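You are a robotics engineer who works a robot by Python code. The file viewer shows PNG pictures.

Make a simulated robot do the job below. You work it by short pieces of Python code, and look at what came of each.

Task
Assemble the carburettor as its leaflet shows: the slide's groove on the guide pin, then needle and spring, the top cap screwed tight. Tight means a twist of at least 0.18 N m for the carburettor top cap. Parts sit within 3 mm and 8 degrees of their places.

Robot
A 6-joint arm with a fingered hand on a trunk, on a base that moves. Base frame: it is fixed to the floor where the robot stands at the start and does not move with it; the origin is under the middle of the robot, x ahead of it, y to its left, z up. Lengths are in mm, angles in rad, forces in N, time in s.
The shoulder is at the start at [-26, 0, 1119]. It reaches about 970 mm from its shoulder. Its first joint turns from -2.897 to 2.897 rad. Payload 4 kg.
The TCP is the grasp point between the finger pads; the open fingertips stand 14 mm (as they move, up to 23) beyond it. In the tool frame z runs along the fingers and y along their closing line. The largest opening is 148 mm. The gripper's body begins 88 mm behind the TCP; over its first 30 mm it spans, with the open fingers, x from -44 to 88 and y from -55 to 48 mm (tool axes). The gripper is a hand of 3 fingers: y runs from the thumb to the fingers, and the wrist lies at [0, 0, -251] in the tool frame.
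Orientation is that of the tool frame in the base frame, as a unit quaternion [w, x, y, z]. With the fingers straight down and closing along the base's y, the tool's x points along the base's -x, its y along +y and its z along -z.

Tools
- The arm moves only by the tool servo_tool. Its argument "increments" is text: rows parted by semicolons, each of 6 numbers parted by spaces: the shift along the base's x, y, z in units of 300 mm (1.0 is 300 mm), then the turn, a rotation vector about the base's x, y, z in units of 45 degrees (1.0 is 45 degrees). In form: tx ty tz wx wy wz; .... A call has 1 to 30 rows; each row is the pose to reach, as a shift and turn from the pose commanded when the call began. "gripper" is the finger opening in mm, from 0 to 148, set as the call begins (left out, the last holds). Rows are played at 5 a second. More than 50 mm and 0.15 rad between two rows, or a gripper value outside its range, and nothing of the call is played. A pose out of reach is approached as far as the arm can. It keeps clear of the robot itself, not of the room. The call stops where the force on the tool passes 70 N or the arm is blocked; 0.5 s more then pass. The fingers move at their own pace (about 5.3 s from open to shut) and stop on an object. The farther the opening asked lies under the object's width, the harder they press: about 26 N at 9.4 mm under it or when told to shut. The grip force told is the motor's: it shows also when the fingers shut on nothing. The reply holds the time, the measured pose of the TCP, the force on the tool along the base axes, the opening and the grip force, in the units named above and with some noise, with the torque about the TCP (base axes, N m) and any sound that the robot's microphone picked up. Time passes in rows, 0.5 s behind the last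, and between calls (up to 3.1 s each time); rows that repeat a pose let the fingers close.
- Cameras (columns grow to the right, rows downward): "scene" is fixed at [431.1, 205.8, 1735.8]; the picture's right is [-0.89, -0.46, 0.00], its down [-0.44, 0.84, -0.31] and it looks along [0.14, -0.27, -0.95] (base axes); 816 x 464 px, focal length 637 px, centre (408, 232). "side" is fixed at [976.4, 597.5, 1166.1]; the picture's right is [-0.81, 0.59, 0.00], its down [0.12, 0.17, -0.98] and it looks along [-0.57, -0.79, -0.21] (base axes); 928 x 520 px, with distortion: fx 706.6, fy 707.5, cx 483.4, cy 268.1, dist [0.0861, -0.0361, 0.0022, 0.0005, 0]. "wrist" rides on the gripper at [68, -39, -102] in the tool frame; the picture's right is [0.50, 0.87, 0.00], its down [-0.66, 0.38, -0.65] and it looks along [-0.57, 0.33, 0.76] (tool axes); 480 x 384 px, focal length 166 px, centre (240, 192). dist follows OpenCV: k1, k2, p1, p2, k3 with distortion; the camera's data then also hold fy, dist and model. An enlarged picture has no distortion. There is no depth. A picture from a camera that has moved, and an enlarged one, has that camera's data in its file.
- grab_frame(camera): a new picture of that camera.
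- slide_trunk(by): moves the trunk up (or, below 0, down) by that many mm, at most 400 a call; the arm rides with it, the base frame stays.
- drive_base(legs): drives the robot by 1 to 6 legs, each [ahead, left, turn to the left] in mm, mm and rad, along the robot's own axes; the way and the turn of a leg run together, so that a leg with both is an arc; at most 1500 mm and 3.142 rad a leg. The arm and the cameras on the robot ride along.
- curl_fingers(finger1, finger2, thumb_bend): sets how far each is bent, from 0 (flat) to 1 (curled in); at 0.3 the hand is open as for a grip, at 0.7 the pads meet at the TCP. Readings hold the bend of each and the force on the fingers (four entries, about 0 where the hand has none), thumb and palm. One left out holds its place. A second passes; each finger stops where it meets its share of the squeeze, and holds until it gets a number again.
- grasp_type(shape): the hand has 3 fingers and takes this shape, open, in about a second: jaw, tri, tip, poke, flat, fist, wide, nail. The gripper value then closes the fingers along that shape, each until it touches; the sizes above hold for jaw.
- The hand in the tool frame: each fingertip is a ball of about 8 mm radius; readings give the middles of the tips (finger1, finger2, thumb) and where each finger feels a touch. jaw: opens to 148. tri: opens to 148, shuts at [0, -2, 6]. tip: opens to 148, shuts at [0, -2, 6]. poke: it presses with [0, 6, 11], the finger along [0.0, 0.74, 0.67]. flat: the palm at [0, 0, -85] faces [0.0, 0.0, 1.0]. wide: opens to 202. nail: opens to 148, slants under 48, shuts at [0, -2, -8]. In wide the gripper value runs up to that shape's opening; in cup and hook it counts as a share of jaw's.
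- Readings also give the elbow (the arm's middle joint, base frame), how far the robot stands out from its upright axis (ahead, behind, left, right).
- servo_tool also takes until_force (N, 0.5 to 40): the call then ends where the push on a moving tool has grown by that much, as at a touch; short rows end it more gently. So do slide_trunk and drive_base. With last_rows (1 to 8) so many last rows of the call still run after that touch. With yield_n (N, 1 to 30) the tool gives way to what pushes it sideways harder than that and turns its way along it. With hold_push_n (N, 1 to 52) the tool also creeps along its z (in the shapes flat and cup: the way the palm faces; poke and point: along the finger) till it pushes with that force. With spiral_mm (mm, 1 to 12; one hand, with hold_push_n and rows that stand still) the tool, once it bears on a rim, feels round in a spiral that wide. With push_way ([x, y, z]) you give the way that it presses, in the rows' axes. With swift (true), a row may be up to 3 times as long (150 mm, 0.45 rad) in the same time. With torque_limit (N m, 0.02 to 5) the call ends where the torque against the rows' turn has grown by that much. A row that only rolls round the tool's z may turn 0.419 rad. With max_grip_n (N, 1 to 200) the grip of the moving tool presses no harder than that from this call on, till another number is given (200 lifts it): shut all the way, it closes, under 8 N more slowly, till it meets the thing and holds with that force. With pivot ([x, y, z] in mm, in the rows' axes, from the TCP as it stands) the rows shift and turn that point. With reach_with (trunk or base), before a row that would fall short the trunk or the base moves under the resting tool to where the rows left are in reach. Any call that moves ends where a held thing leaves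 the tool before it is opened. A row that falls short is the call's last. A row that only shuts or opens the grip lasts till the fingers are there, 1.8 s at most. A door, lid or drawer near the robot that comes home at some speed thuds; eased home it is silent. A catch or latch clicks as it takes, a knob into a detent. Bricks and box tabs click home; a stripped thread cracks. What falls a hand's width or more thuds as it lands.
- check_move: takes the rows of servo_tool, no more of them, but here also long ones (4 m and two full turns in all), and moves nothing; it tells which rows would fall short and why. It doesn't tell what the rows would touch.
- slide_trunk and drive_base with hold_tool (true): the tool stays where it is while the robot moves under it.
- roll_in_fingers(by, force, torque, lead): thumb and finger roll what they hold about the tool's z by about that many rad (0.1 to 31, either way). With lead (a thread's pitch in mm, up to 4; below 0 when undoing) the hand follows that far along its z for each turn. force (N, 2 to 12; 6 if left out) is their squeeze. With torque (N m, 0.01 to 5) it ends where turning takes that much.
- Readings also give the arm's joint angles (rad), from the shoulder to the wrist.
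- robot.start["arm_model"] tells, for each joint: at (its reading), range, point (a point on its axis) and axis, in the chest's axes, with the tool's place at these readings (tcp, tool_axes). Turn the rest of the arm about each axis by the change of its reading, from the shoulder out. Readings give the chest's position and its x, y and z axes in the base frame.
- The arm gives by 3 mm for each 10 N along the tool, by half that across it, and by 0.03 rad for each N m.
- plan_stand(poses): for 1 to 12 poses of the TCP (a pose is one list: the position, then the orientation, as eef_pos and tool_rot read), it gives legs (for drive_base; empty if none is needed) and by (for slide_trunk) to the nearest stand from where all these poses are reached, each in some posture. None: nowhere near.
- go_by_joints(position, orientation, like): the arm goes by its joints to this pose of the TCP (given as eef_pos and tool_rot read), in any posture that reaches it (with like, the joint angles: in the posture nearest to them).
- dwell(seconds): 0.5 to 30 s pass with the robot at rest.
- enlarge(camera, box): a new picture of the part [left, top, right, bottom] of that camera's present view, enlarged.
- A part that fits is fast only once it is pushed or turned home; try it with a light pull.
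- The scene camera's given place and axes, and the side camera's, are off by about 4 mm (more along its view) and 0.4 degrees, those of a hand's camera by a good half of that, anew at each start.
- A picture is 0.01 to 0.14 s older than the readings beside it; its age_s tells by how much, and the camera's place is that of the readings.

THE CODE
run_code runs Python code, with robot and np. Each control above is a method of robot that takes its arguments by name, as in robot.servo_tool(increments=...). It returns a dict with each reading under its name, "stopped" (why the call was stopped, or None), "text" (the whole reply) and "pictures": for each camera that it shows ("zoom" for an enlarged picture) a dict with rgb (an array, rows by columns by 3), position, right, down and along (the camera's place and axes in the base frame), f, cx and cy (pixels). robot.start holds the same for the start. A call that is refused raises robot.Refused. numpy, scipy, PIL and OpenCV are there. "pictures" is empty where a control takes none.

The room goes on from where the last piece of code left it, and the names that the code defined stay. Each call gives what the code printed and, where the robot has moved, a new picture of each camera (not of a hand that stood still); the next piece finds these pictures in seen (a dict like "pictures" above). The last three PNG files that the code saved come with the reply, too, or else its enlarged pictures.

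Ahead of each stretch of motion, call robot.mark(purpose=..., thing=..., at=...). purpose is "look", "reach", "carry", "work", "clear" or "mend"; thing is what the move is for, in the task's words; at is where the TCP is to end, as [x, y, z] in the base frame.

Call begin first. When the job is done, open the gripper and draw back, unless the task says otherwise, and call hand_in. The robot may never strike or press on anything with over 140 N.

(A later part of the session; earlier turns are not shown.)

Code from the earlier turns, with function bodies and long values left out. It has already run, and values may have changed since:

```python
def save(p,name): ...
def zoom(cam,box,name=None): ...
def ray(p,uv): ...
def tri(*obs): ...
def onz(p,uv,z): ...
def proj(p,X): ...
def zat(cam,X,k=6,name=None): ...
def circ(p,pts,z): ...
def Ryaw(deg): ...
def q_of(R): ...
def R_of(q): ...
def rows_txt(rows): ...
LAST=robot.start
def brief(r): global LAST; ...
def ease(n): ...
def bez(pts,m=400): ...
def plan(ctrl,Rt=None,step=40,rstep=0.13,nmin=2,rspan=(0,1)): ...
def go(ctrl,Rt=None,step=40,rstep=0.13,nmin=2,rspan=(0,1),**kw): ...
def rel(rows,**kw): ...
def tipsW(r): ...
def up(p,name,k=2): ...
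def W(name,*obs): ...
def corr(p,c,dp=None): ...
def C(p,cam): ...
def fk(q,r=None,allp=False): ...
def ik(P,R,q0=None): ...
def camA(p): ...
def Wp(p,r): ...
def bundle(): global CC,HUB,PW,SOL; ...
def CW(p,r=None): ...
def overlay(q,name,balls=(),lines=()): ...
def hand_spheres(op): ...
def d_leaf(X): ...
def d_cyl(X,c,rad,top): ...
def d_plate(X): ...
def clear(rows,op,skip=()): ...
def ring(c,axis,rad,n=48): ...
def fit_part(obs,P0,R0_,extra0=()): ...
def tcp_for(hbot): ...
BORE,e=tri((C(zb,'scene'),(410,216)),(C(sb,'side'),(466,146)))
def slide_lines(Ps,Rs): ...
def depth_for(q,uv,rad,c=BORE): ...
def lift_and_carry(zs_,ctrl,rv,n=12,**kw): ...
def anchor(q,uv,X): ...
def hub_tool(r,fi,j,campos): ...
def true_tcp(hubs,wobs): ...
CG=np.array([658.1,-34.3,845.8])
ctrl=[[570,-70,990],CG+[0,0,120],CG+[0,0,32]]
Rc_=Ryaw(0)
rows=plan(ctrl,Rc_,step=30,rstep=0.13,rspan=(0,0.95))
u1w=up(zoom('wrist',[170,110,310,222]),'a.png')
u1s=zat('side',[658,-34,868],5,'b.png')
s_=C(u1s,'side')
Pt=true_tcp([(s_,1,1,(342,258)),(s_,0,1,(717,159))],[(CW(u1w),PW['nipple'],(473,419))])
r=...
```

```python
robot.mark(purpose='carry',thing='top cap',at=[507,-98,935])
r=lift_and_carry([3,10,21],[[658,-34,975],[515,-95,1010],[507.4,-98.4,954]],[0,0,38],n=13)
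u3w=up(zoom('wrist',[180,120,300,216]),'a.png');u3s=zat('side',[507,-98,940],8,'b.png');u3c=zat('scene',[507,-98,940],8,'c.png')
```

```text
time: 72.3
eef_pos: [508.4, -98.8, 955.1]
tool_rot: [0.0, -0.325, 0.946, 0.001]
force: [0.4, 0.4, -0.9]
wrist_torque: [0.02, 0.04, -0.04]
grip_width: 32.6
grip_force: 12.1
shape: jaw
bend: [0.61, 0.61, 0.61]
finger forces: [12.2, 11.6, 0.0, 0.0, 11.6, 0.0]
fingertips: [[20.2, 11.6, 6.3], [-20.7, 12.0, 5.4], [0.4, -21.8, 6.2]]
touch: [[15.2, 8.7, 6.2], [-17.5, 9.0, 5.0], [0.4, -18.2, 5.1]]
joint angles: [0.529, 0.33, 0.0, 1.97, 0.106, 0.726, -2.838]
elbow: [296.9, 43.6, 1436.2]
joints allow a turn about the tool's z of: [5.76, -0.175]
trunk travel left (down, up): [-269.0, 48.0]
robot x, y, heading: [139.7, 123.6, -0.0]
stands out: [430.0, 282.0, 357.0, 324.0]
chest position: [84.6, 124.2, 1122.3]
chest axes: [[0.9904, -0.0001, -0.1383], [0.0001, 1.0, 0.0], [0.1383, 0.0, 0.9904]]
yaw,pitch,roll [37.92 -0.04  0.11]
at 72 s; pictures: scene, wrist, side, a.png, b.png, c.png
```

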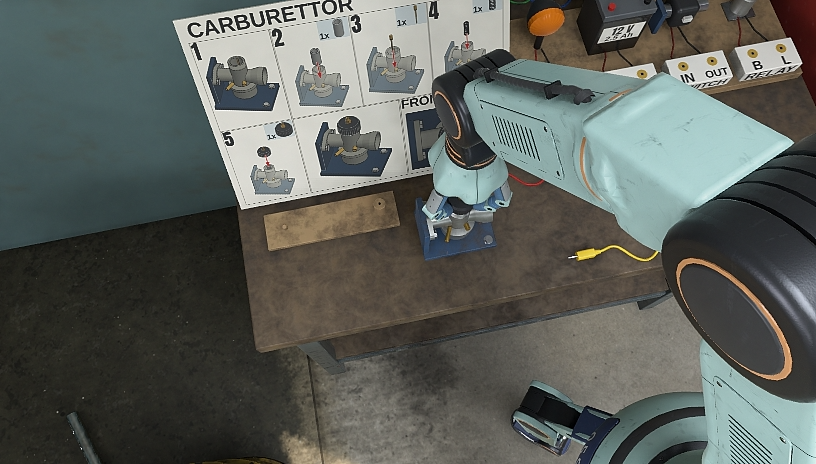

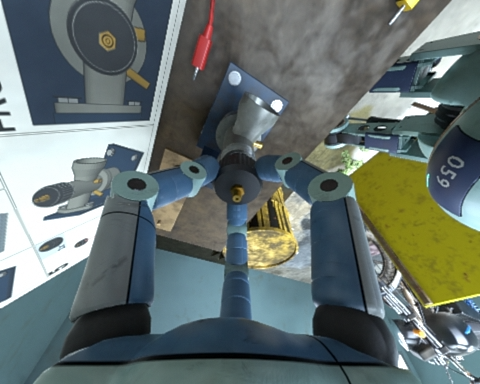

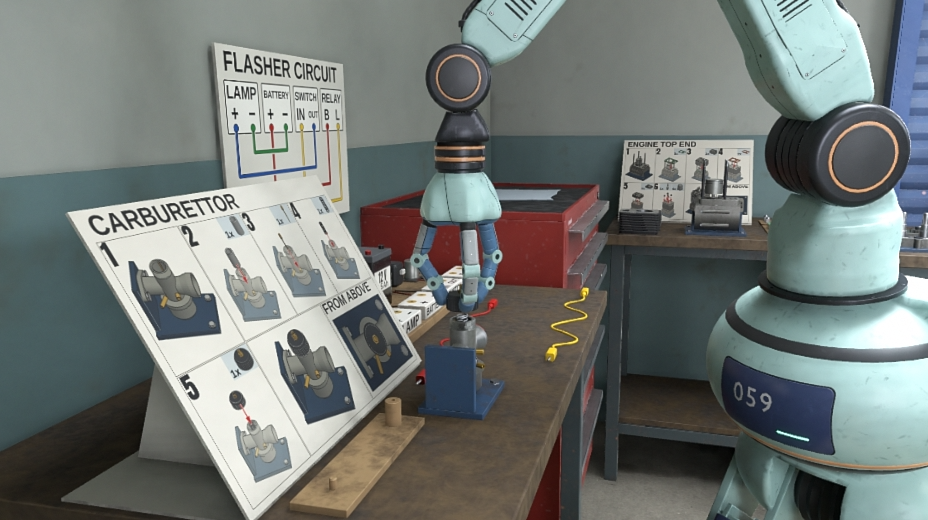

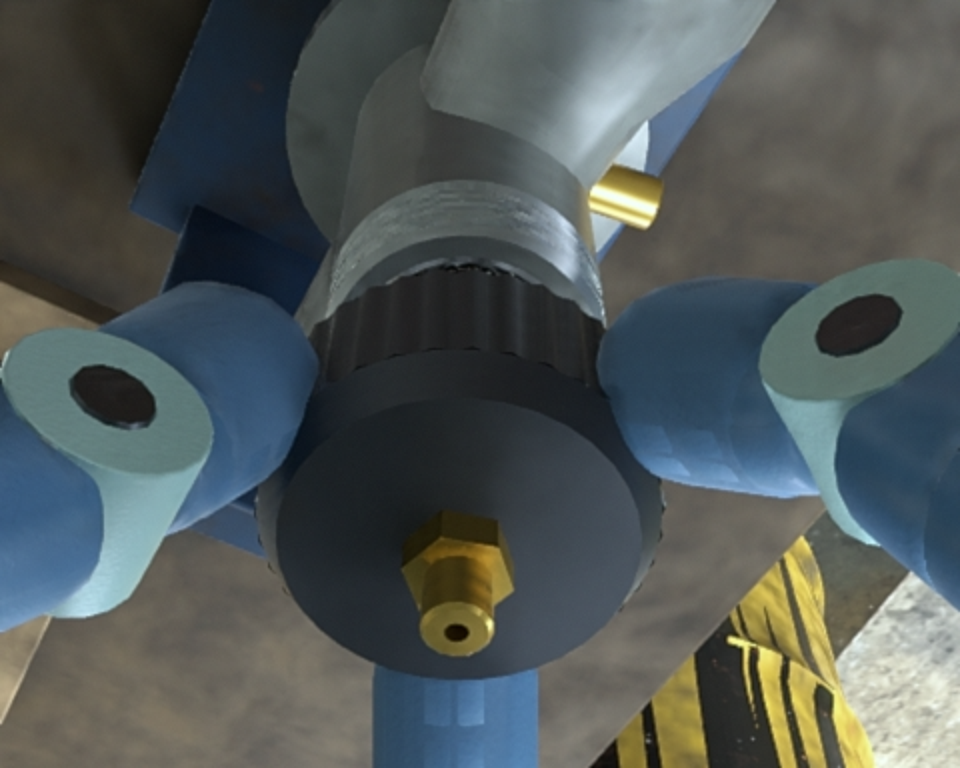

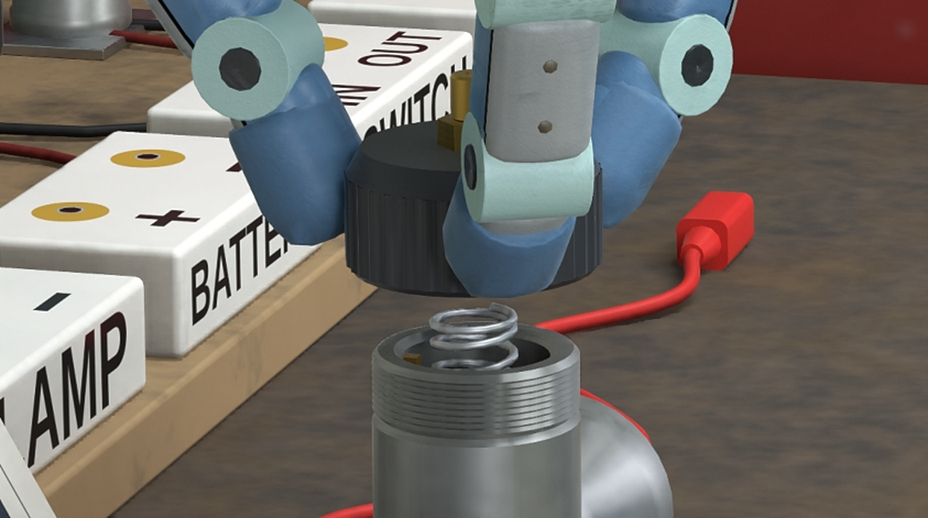

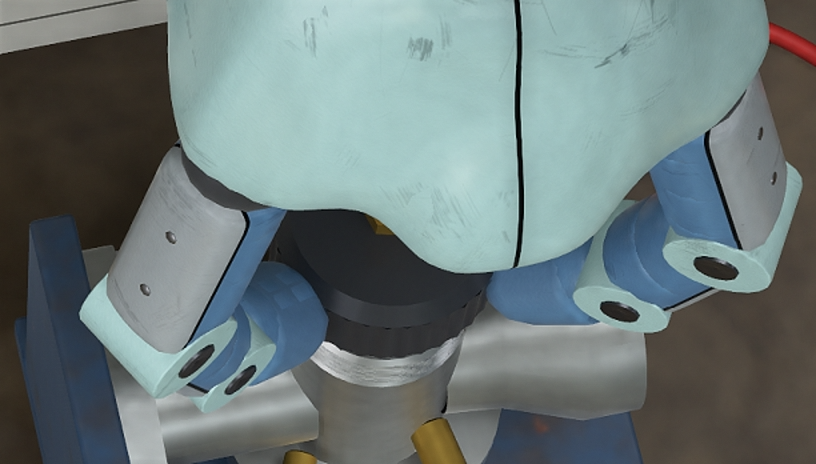

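```python
s_,c_,w_=C(u3s,'side'),C(u3c,'scene'),CW(u3w)
def cap_lines(P,R=np.eye(3)):
    z=R[:,2];return [ring(P,z,19.6),ring(P+15*z,z,19.6),ring(P+18.3*z,z,17.05),ring(P+29.5*z,z,1)]
of=[('sil',s_,(344.5,180),19.7),('sil',s_,(347,262),19.7),('sil',s_,(603,170),19.7),('sil',s_,(603,255),19.7),('ring',s_,(440,295),19.5,0),('ring',s_,(430,121),17.05,18.3),('ring',s_,(440,171),17.05,18.3),
('ring',c_,(385,305),17.05,18.3),('ring',c_,(292,220),17.05,18.3),('ring',c_,(318,280),17.05,18.3),('ring',c_,(455,277),17.05,18.3),('ring',c_,(385,360),19.6,0)]
Pc,Rcap=fit_part(of,BORE+[0,0,13],np.eye(3));print(Pc-BORE,Rcap[:,2]*57.3)
Pc0=np.array([BORE[0],BORE[1],Pc[2]])
for q,n in ((c_,'a.png'),(s_,'b.png'),(w_,'c.png')):
    q=dict(q);q['rgb']=(255*(np.asarray(q['rgb'])/255.)**0.6);overlay(q,n,[],cap_lines(Pc0)+[ring(BORE,[0,0,1],15)])
```

```text
res [-2.4 -0.7  1.1 -2.4 -0.3  0.8  0.5 -1.2  4.8 -3.   6.  -0.2  0.   0.  -0.1] extra []
[ 0.43  1.02 14.31] [ 1.79 -1.13 57.26]
at 72 s; pictures: a.png, b.png, c.png
```

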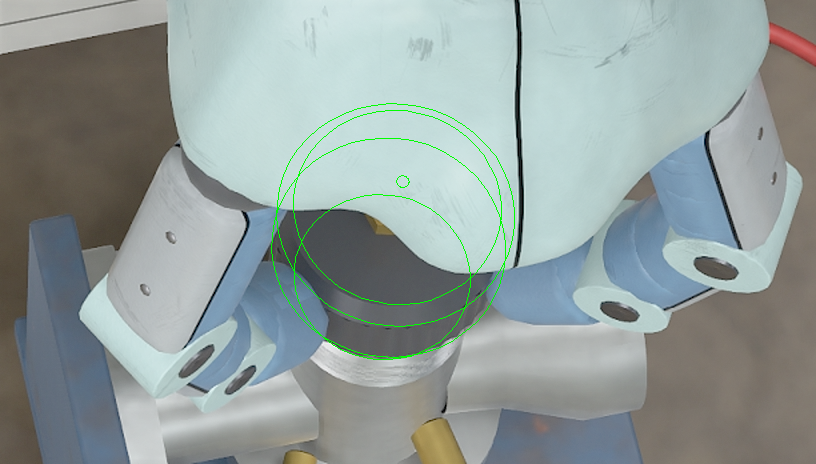

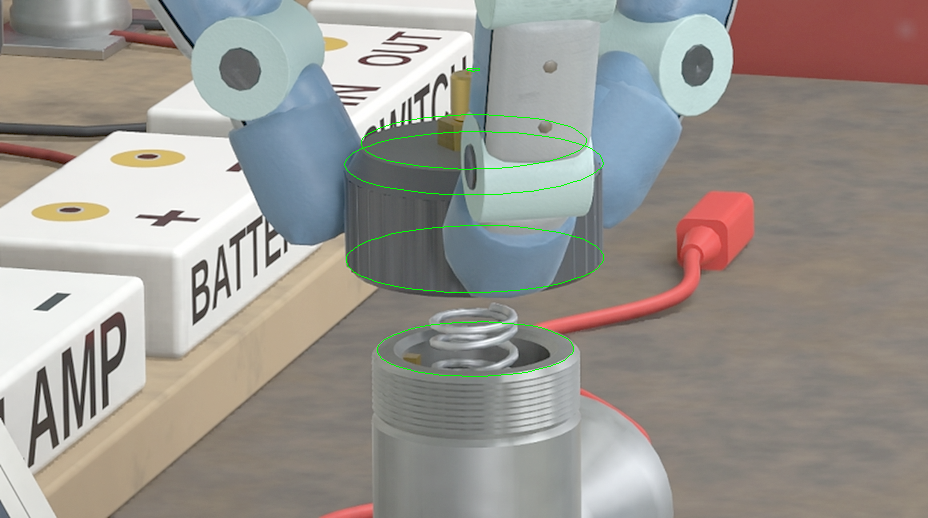

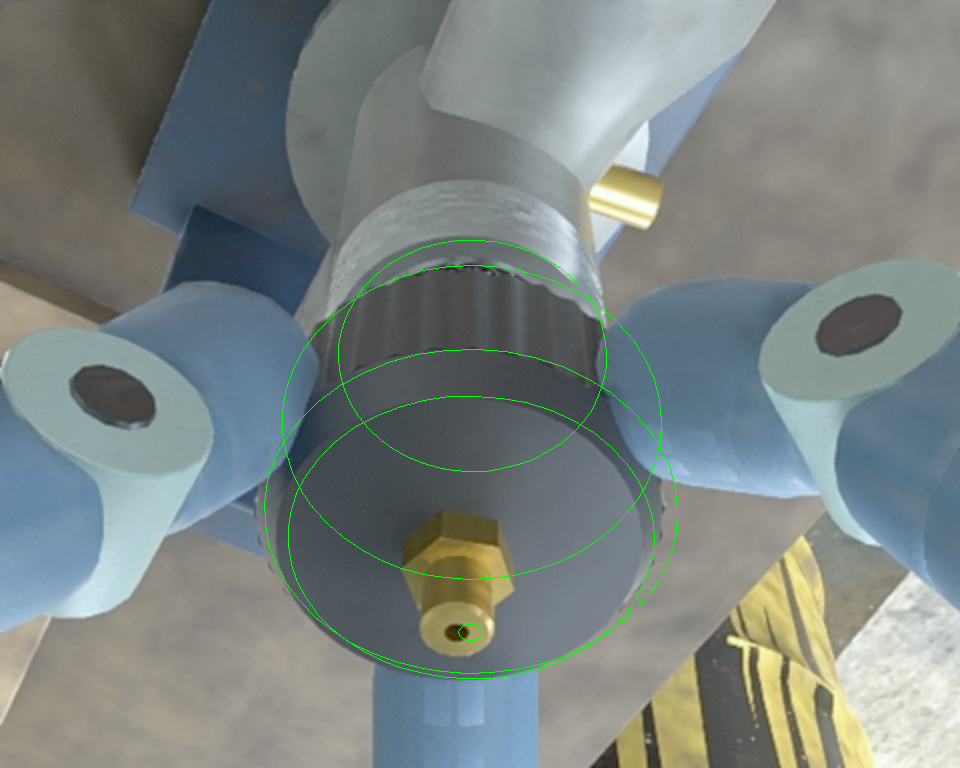

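```python
r=rel([[-0.4*min(1,z/8),-0.2*min(1,z/8),-z] for z in (3,7,11,13.5,15.5,17,18.5,20,21.5,23,24.5,26)],until_force=4)
u4s=zat('side',[507,-98,928],8,None)
def gam(q,g=0.6):
    q=dict(q);q['rgb']=(255*(np.asarray(q['rgb'])/255.)**g);return q
overlay(gam(C(u4s,'side')),'b.png',[],cap_lines(BORE+[0,0,LAST['eef_pos'][2]-955.1+14]))
u4w=up(zoom('wrist',[180,120,300,216]),'a.png')
```

```text
time: 74.9
eef_pos: [507.3, -98.9, 934.8]
tool_rot: [-0.001, -0.325, 0.946, 0.001]
force: [-0.1, -0.1, 0.6]
wrist_torque: [-0.02, 0.03, 0.0]
grip_width: 33.1
grip_force: 16.6
shape: jaw
bend: [0.62, 0.61, 0.61]
finger forces: [14.6, 14.5, 0.1, 0.1, 15.5, 0.1]
fingertips: [[20.2, 11.6, 6.3], [-20.7, 12.0, 5.4], [0.2, -22.6, 4.5]]
touch: [[16.4, 8.4, 4.6], [-16.8, 9.6, 5.0], [0.2, -17.7, 5.2]]
joint angles: [0.529, 0.367, 0.0, 1.983, 0.112, 0.679, -2.843]
elbow: [302.6, 39.7, 1432.2]
joints allow a turn about the tool's z of: [5.76, -0.175]
trunk travel left (down, up): [-269.0, 48.0]
robot x, y, heading: [139.7, 123.6, -0.0]
stands out: [429.0, 282.0, 357.0, 325.0]
chest position: [84.5, 124.3, 1122.2]
chest axes: [[0.9904, -0.0001, -0.1382], [0.0001, 1.0, 0.0], [0.1382, 0.0, 0.9904]]
stopped in row 10: the force on the tool changed by as much as was asked; the commanded pose now lies on the row's line, as far along as the tool got
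yaw,pitch,roll [37.92  0.07  0.15]
at 75 s; pictures: scene, wrist, side, b.png, a.png
```

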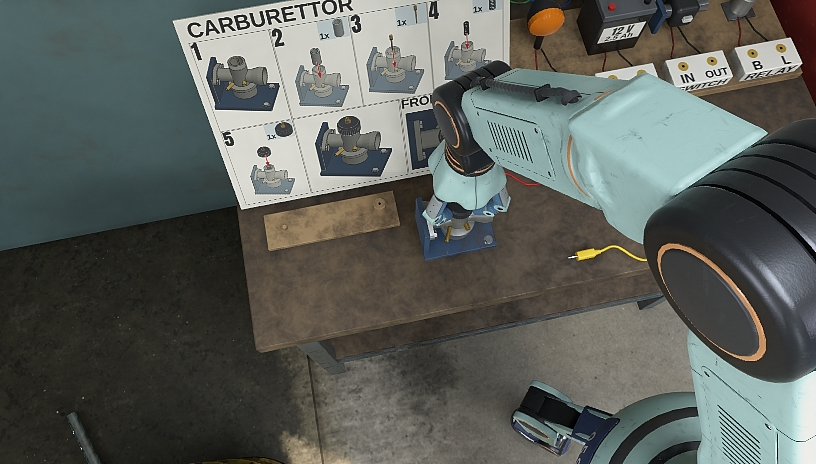

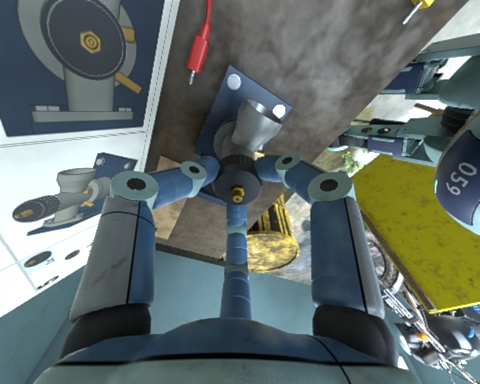

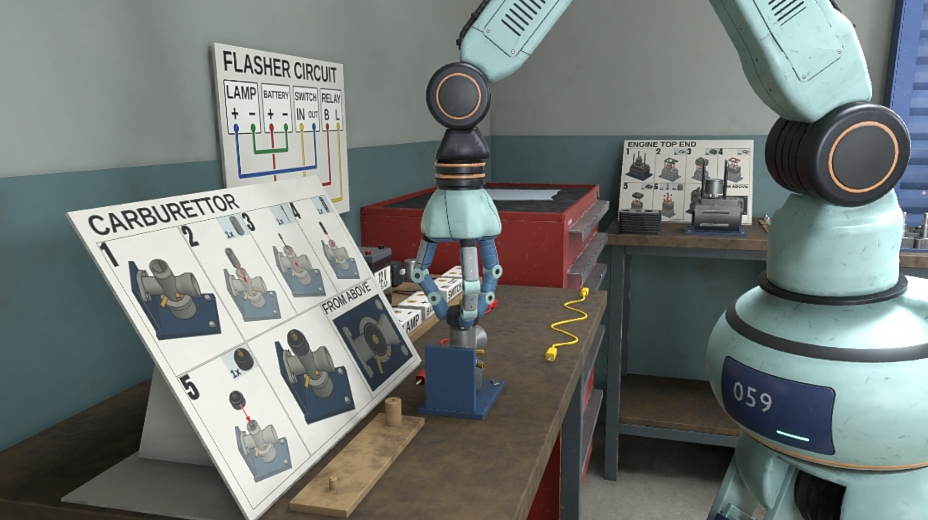

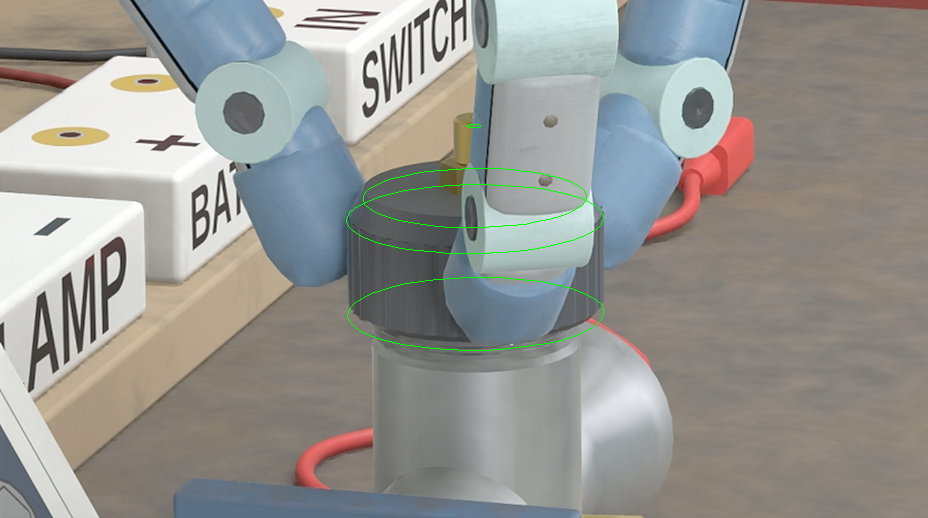

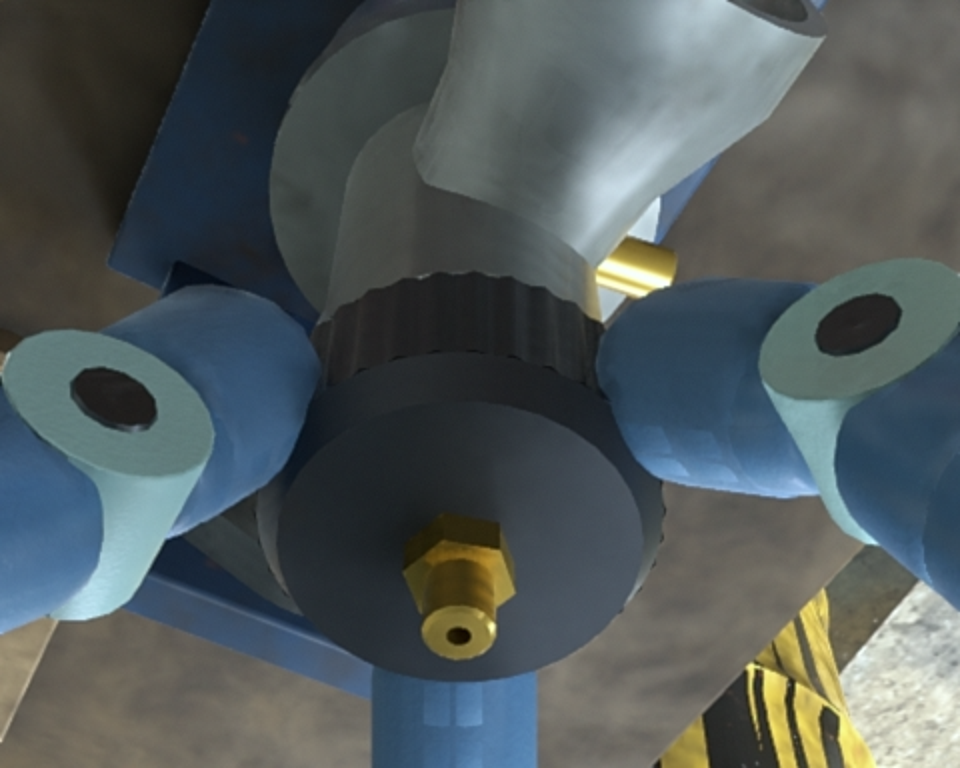

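```python
robot.mark(purpose='work',thing='top cap',at=[507,-98,932])
def capiv(): return [float(v) for v in R_of(LAST['tool_rot'])@np.array([-0.1,0.8,0])]
angs=[0,3,10]+list(range(22,203,12))
r=rel([[0,0,0,0,0,-t] for t in angs],hold_push_n=5,torque_limit=0.15,pivot=capiv(),max_grip_n=12)
u5s=zat('side',[507,-98,928],8,None)
overlay(gam(C(u5s,'side')),'b.png',[],cap_lines(BORE+[0,0,-5]))
u5w=up(zoom('wrist',[180,120,300,216]),'a.png')
```

```text
time: 79.4
eef_pos: [507.5, -96.3, 933.5]
tool_rot: [0.001, 0.991, 0.137, 0.001]
force: [2.2, 0.7, 4.6]
wrist_torque: [0.01, -0.03, -0.01]
grip_width: 33.5
grip_force: 12.1
shape: jaw
bend: [0.61, 0.61, 0.61]
finger forces: [12.3, 10.6, 0.0, 0.0, 12.1, 0.1]
fingertips: [[20.2, 11.6, 6.3], [-20.7, 12.0, 5.4], [0.5, -22.9, 5.9]]
touch: [[16.8, 8.7, 6.0], [-16.9, 9.1, 4.5], [0.4, -18.6, 4.5]]
joint angles: [0.525, 0.363, 0.0, 1.993, 0.113, 0.667, 0.684]
elbow: [304.6, 37.9, 1433.1]
joints allow a turn about the tool's z of: [2.269, -3.665]
trunk travel left (down, up): [-269.0, 48.0]
robot x, y, heading: [139.7, 123.6, -0.0]
stands out: [448.0, 282.0, 358.0, 279.0]
chest position: [84.5, 124.5, 1122.3]
chest axes: [[0.9904, 0.0, -0.1381], [0.0, 1.0, -0.0003], [0.1381, 0.0003, 0.9904]]
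yaw,pitch,roll [-164.26    0.1     0.13]
at 79 s; pictures: scene, wrist, side, b.png, a.png
```

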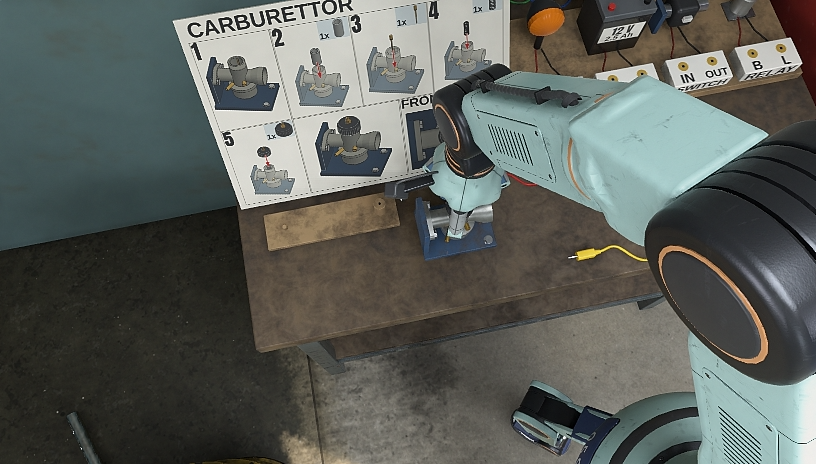

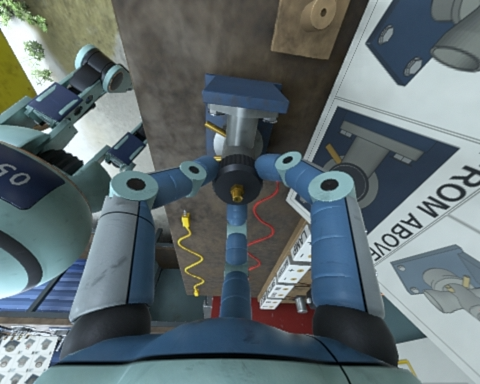

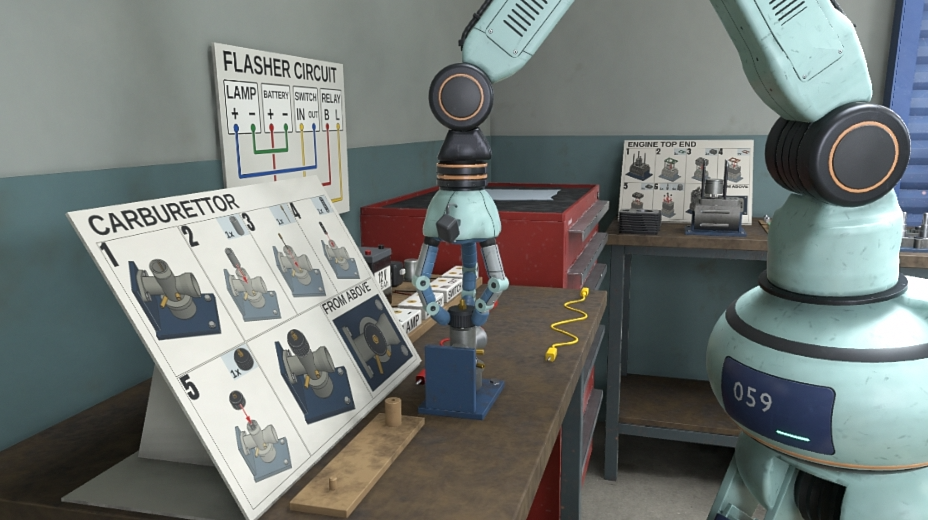

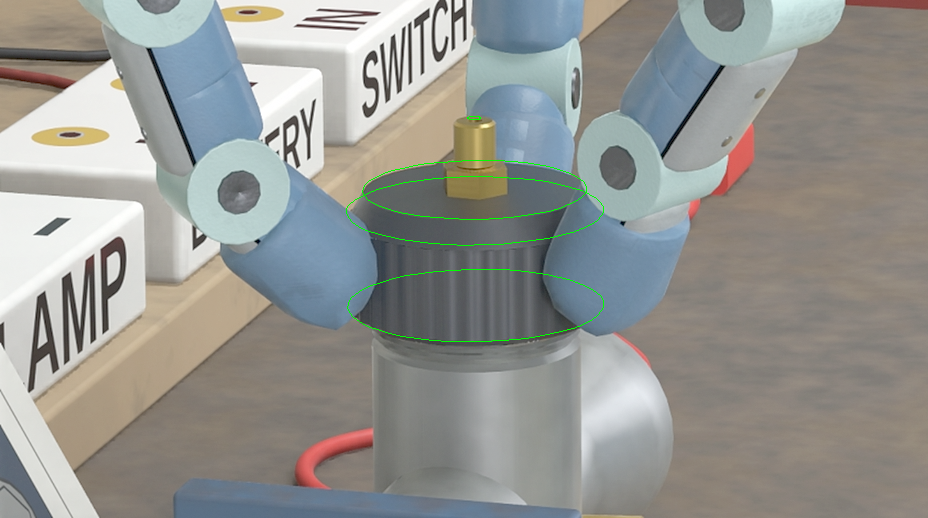

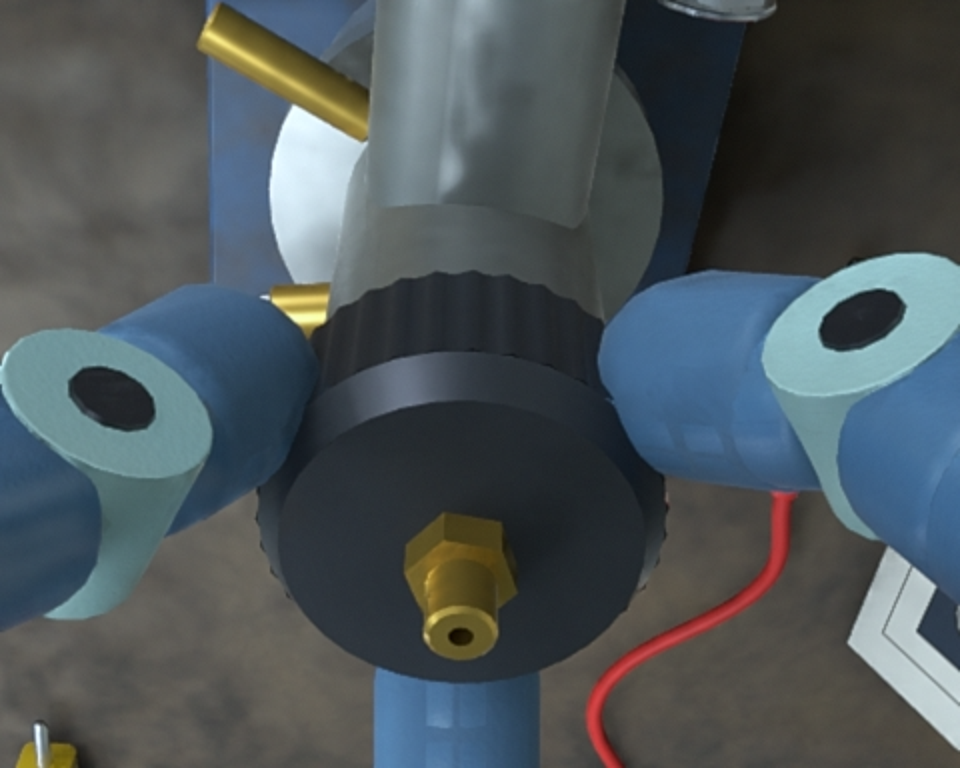

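```python
angs=[3]+list(range(9,130,6))
r=rel([[0.2,0.05,0,0,0,-t] for t in angs],hold_push_n=5,torque_limit=0.25,pivot=capiv())
u6s=zat('side',[507,-98,928],8,None)
overlay(gam(C(u6s,'side')),'b.png',[],cap_lines(BORE+[0,0,-5]))
u6w=up(zoom('wrist',[180,120,300,216]),'a.png')
```

```text
time: 84.2
eef_pos: [508.6, -97.7, 934.1]
tool_rot: [0.002, -0.551, 0.834, -0.002]
force: [0.0, -0.2, 4.7]
wrist_torque: [-0.01, -0.01, 0.03]
grip_width: 33.2
grip_force: 12.1
shape: jaw
bend: [0.61, 0.61, 0.61]
finger forces: [11.4, 11.2, 0.0, 0.0, 12.2, 0.0]
fingertips: [[20.2, 11.6, 6.3], [-20.7, 12.0, 5.4], [0.5, -22.9, 5.9]]
touch: [[18.0, 9.3, 5.6], [-16.6, 9.1, 5.2], [0.3, -17.6, 5.8]]
joint angles: [0.527, 0.367, 0.0, 1.99, 0.115, 0.665, 2.93]
elbow: [305.4, 40.8, 1432.9]
joints allow a turn about the tool's z of: [0.0, -5.934]
trunk travel left (down, up): [-269.0, 48.0]
robot x, y, heading: [139.7, 123.6, -0.0]
stands out: [433.0, 282.0, 358.0, 330.0]
chest position: [84.3, 124.4, 1122.3]
chest axes: [[0.9904, -0.0001, -0.1379], [0.0, 1.0, -0.0001], [0.1379, 0.0001, 0.9904]]
yaw,pitch,roll [66.9  -0.06 -0.32]
at 84 s; pictures: scene, wrist, side, b.png, a.png
```

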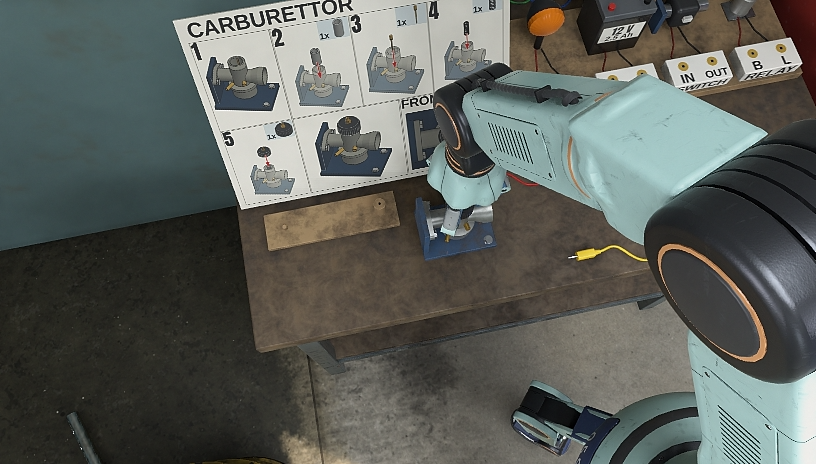

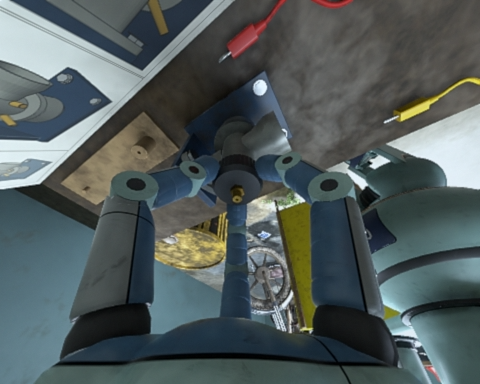

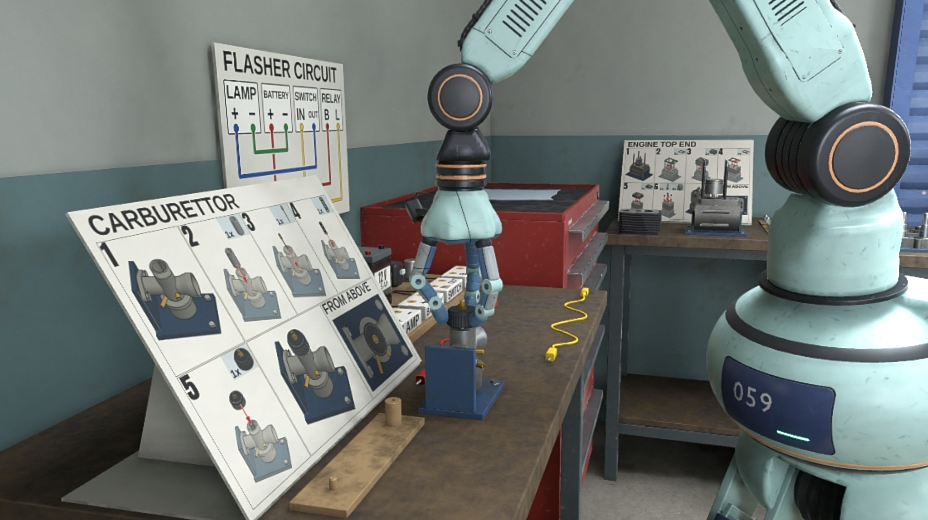

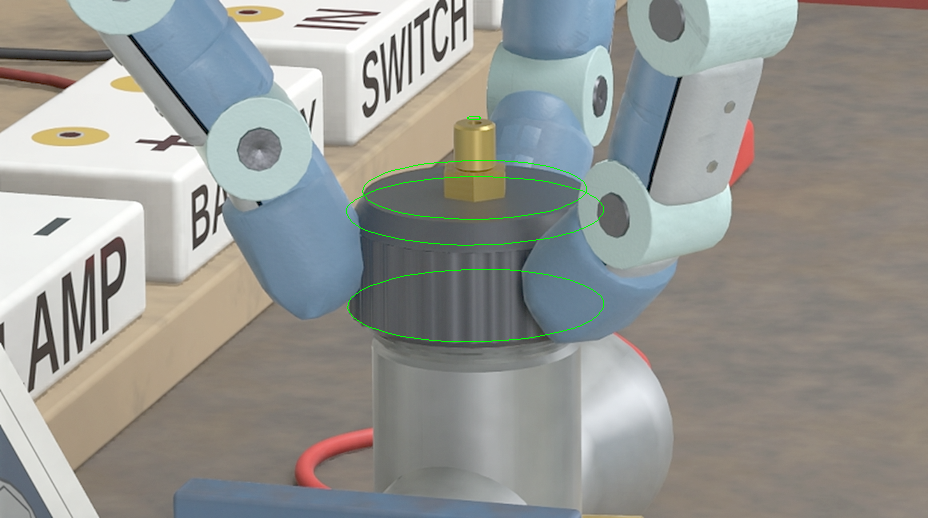

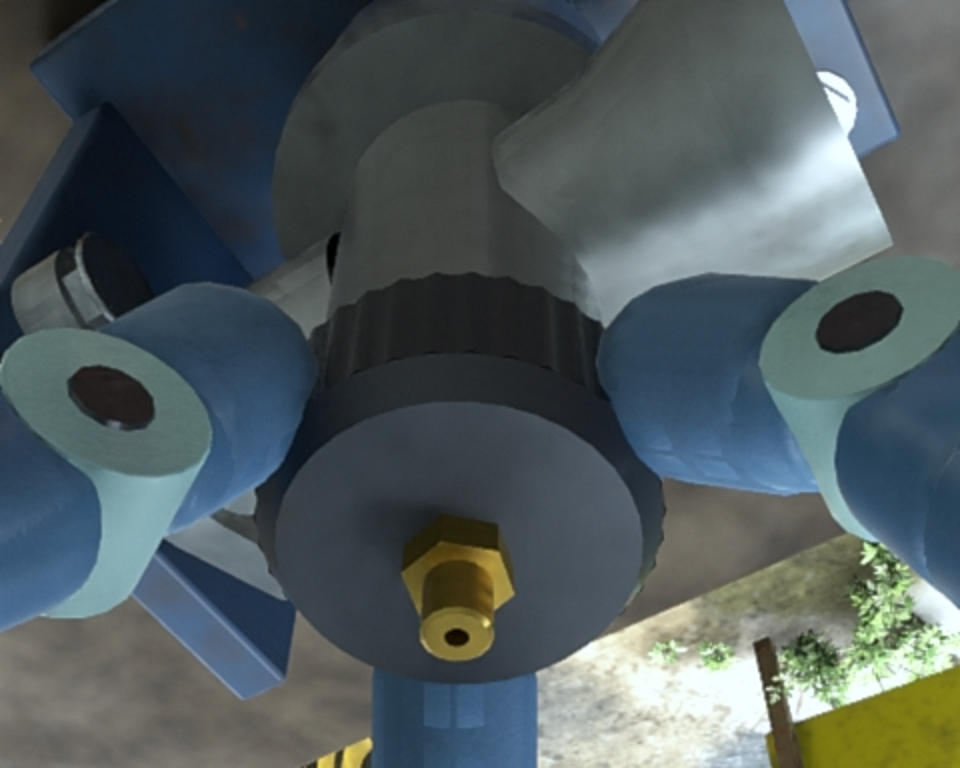

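```python
angs=[8,26]+list(np.arange(48,301,21))+[316,324]
r=rel([[0,0,0,0,0,0]]+[[0,0,min(1,t/100)*0.8,0,0,t] for t in angs],gripper=52,pivot=capiv())
if not r['stopped']:
    r=rel([[0,0,0]],gripper=0,max_grip_n=12)
u7s=zat('side',[507,-98,928],8,None)
overlay(gam(C(u7s,'side')),'b.png',[],cap_lines(BORE+[0,0,-5]))
u7w=up(zoom('wrist',[180,120,300,216]),'a.png')
```

```text
time: 89.2
eef_pos: [506.4, -98.7, 932.4]
tool_rot: [0.001, -0.266, 0.964, 0.002]
force: [0.1, -0.6, -0.5]
wrist_torque: [0.03, -0.03, 0.03]
grip_width: 52.5
grip_force: 0.1
shape: jaw
bend: [0.56, 0.56, 0.56]
finger forces: [0.0, 0.0, 0.1, 0.0, 0.0, 0.0]
fingertips: [[30.4, 16.9, 6.2], [-30.1, 17.0, 6.3], [-0.4, -33.9, 5.9]]
joint angles: [0.531, 0.368, 0.0, 1.986, 0.119, 0.672, -2.73]
elbow: [306.3, 38.2, 1431.1]
joints allow a turn about the tool's z of: [5.76, -0.175]
trunk travel left (down, up): [-269.0, 48.0]
robot x, y, heading: [139.7, 123.6, -0.0]
stands out: [428.0, 282.0, 357.0, 320.0]
chest position: [84.5, 124.2, 1122.3]
chest axes: [[0.9904, -0.0001, -0.1382], [0.0001, 1.0, 0.0], [0.1382, 0.0, 0.9904]]
yaw,pitch,roll [30.85 -0.17  0.19]
time: 90.8
eef_pos: [506.1, -98.3, 932.9]
tool_rot: [0.001, -0.265, 0.964, 0.002]
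force: [-0.1, -1.2, 0.0]
mean force: [-0.05, -0.27, 0.32]
wrist_torque: [0.0, -0.03, 0.03]
grip_width: 35.7
grip_force: 7.6
shape: jaw
bend: [0.61, 0.61, 0.61]
finger forces: [6.8, 6.7, 0.0, 0.0, 7.5, 0.0]
fingertips: [[20.8, 12.4, 5.2], [-22.0, 13.8, 4.4], [-0.7, -24.4, 6.0]]
touch: [[15.6, 10.4, 4.5], [-18.7, 8.9, 4.8], [2.3, -19.3, 5.8]]
joint angles: [0.531, 0.368, 0.0, 1.988, 0.119, 0.67, -2.728]
elbow: [306.3, 38.2, 1431.1]
joints allow a turn about the tool's z of: [5.76, -0.175]
trunk travel left (down, up): [-269.0, 48.0]
robot x, y, heading: [139.7, 123.6, -0.0]
stands out: [428.0, 282.0, 357.0, 320.0]
chest position: [84.6, 124.1, 1122.3]
chest axes: [[0.9904, 0.0, -0.1382], [0.0001, 1.0, 0.0001], [0.1382, -0.0001, 0.9904]]
yaw,pitch,roll [30.74 -0.17  0.19]
at 91 s; pictures: scene, wrist, side, b.png, a.png
```

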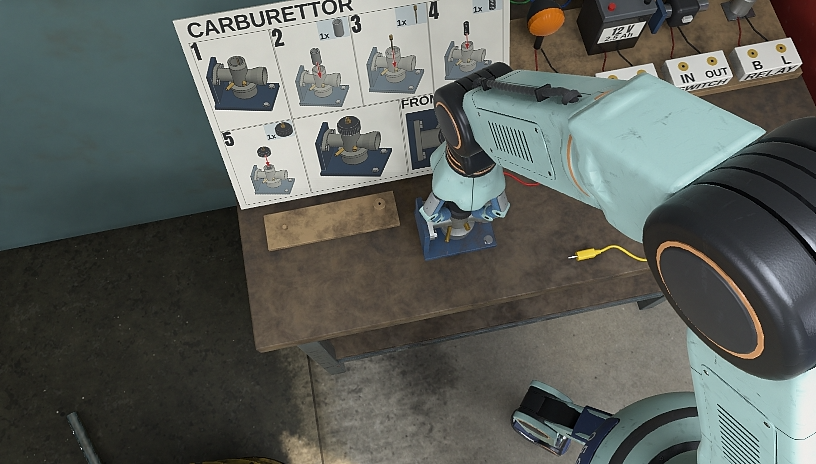

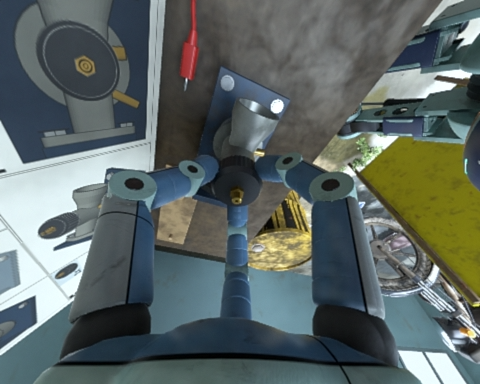

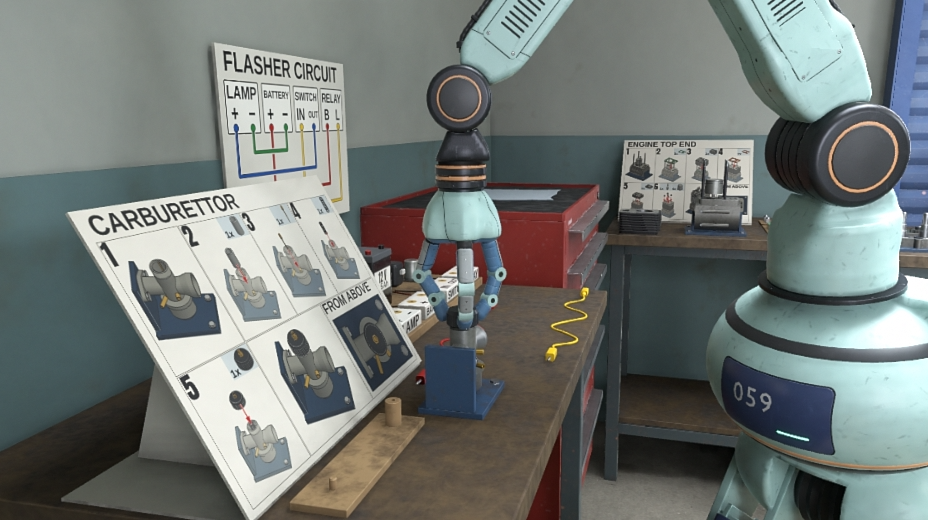

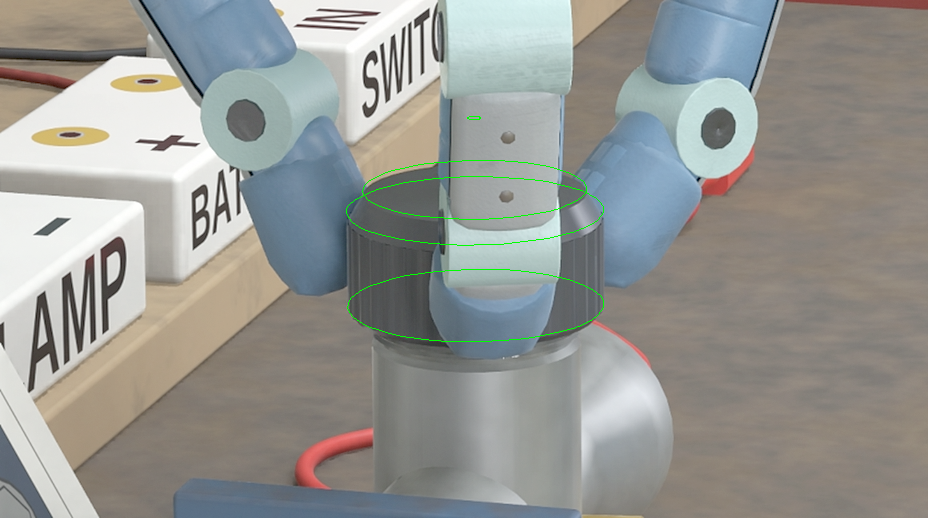

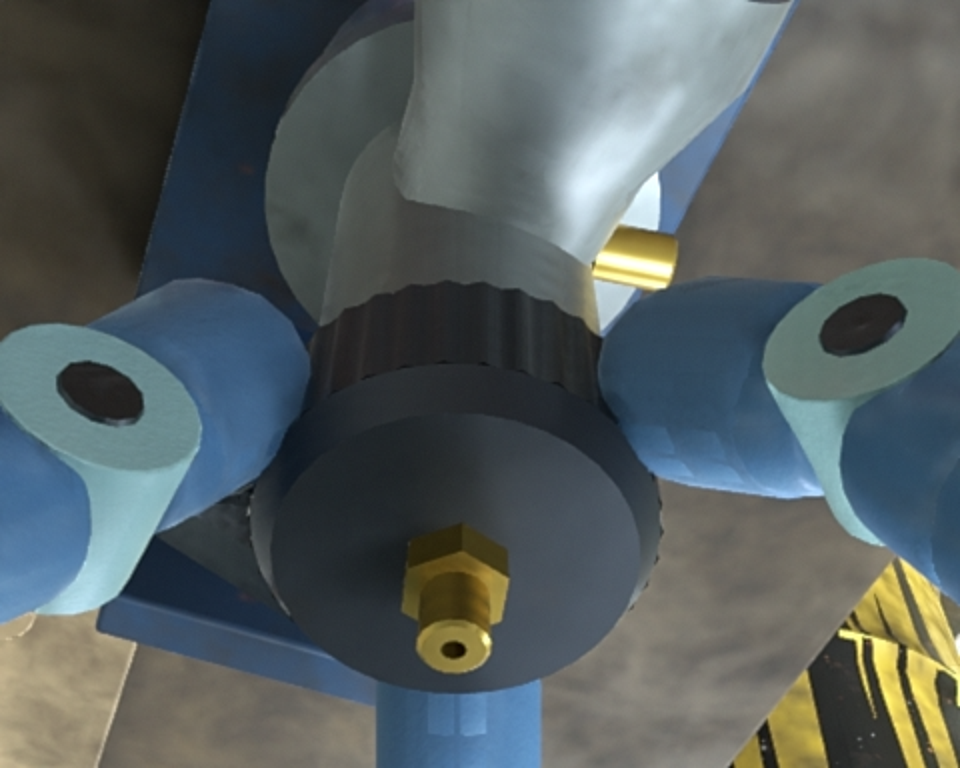

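```python
def capiv(): return [float(v) for v in R_of(LAST['tool_rot'])@np.array([-0.7,0.6,0])]
angs=[3]+list(range(10,240,8))
r=rel([[0,0,0,0,0,-t] for t in angs],hold_push_n=4,torque_limit=0.22,pivot=capiv())
u8s=zat('side',[507,-98,928],8,None)
overlay(gam(C(u8s,'side')),'b.png',[],cap_lines(BORE+[0,0,-5]))
u8w=up(zoom('wrist',[180,120,300,216]),'a.png')
```

```text
time: 97.2
eef_pos: [508.3, -98.3, 931.8]
tool_rot: [0.001, 0.98, -0.2, 0.0]
force: [-0.4, -0.5, 2.5]
wrist_torque: [0.07, 0.02, 0.03]
grip_width: 34.9
grip_force: 11.3
shape: jaw
bend: [0.62, 0.61, 0.61]
finger forces: [10.6, 11.5, 0.0, 0.1, 11.2, 0.0]
fingertips: [[20.8, 12.4, 5.2], [-22.7, 12.5, 4.9], [0.1, -24.2, 4.7]]
touch: [[16.1, 9.7, 5.6], [-18.2, 8.8, 5.6], [1.4, -17.7, 5.6]]
joint angles: [0.524, 0.37, 0.0, 1.988, 0.112, 0.663, 1.365]
elbow: [309.0, 40.7, 1429.9]
joints allow a turn about the tool's z of: [1.571, -4.363]
trunk travel left (down, up): [-269.0, 48.0]
robot x, y, heading: [139.7, 123.6, -0.0]
stands out: [476.0, 282.0, 357.0, 279.0]
chest position: [84.4, 124.2, 1122.3]
chest axes: [[0.9904, 0.0, -0.1381], [0.0, 1.0, 0.0001], [0.1381, -0.0001, 0.9904]]
yaw,pitch,roll [156.93   0.02   0.11]
at 97 s; pictures: scene, wrist, side, b.png, a.png
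```

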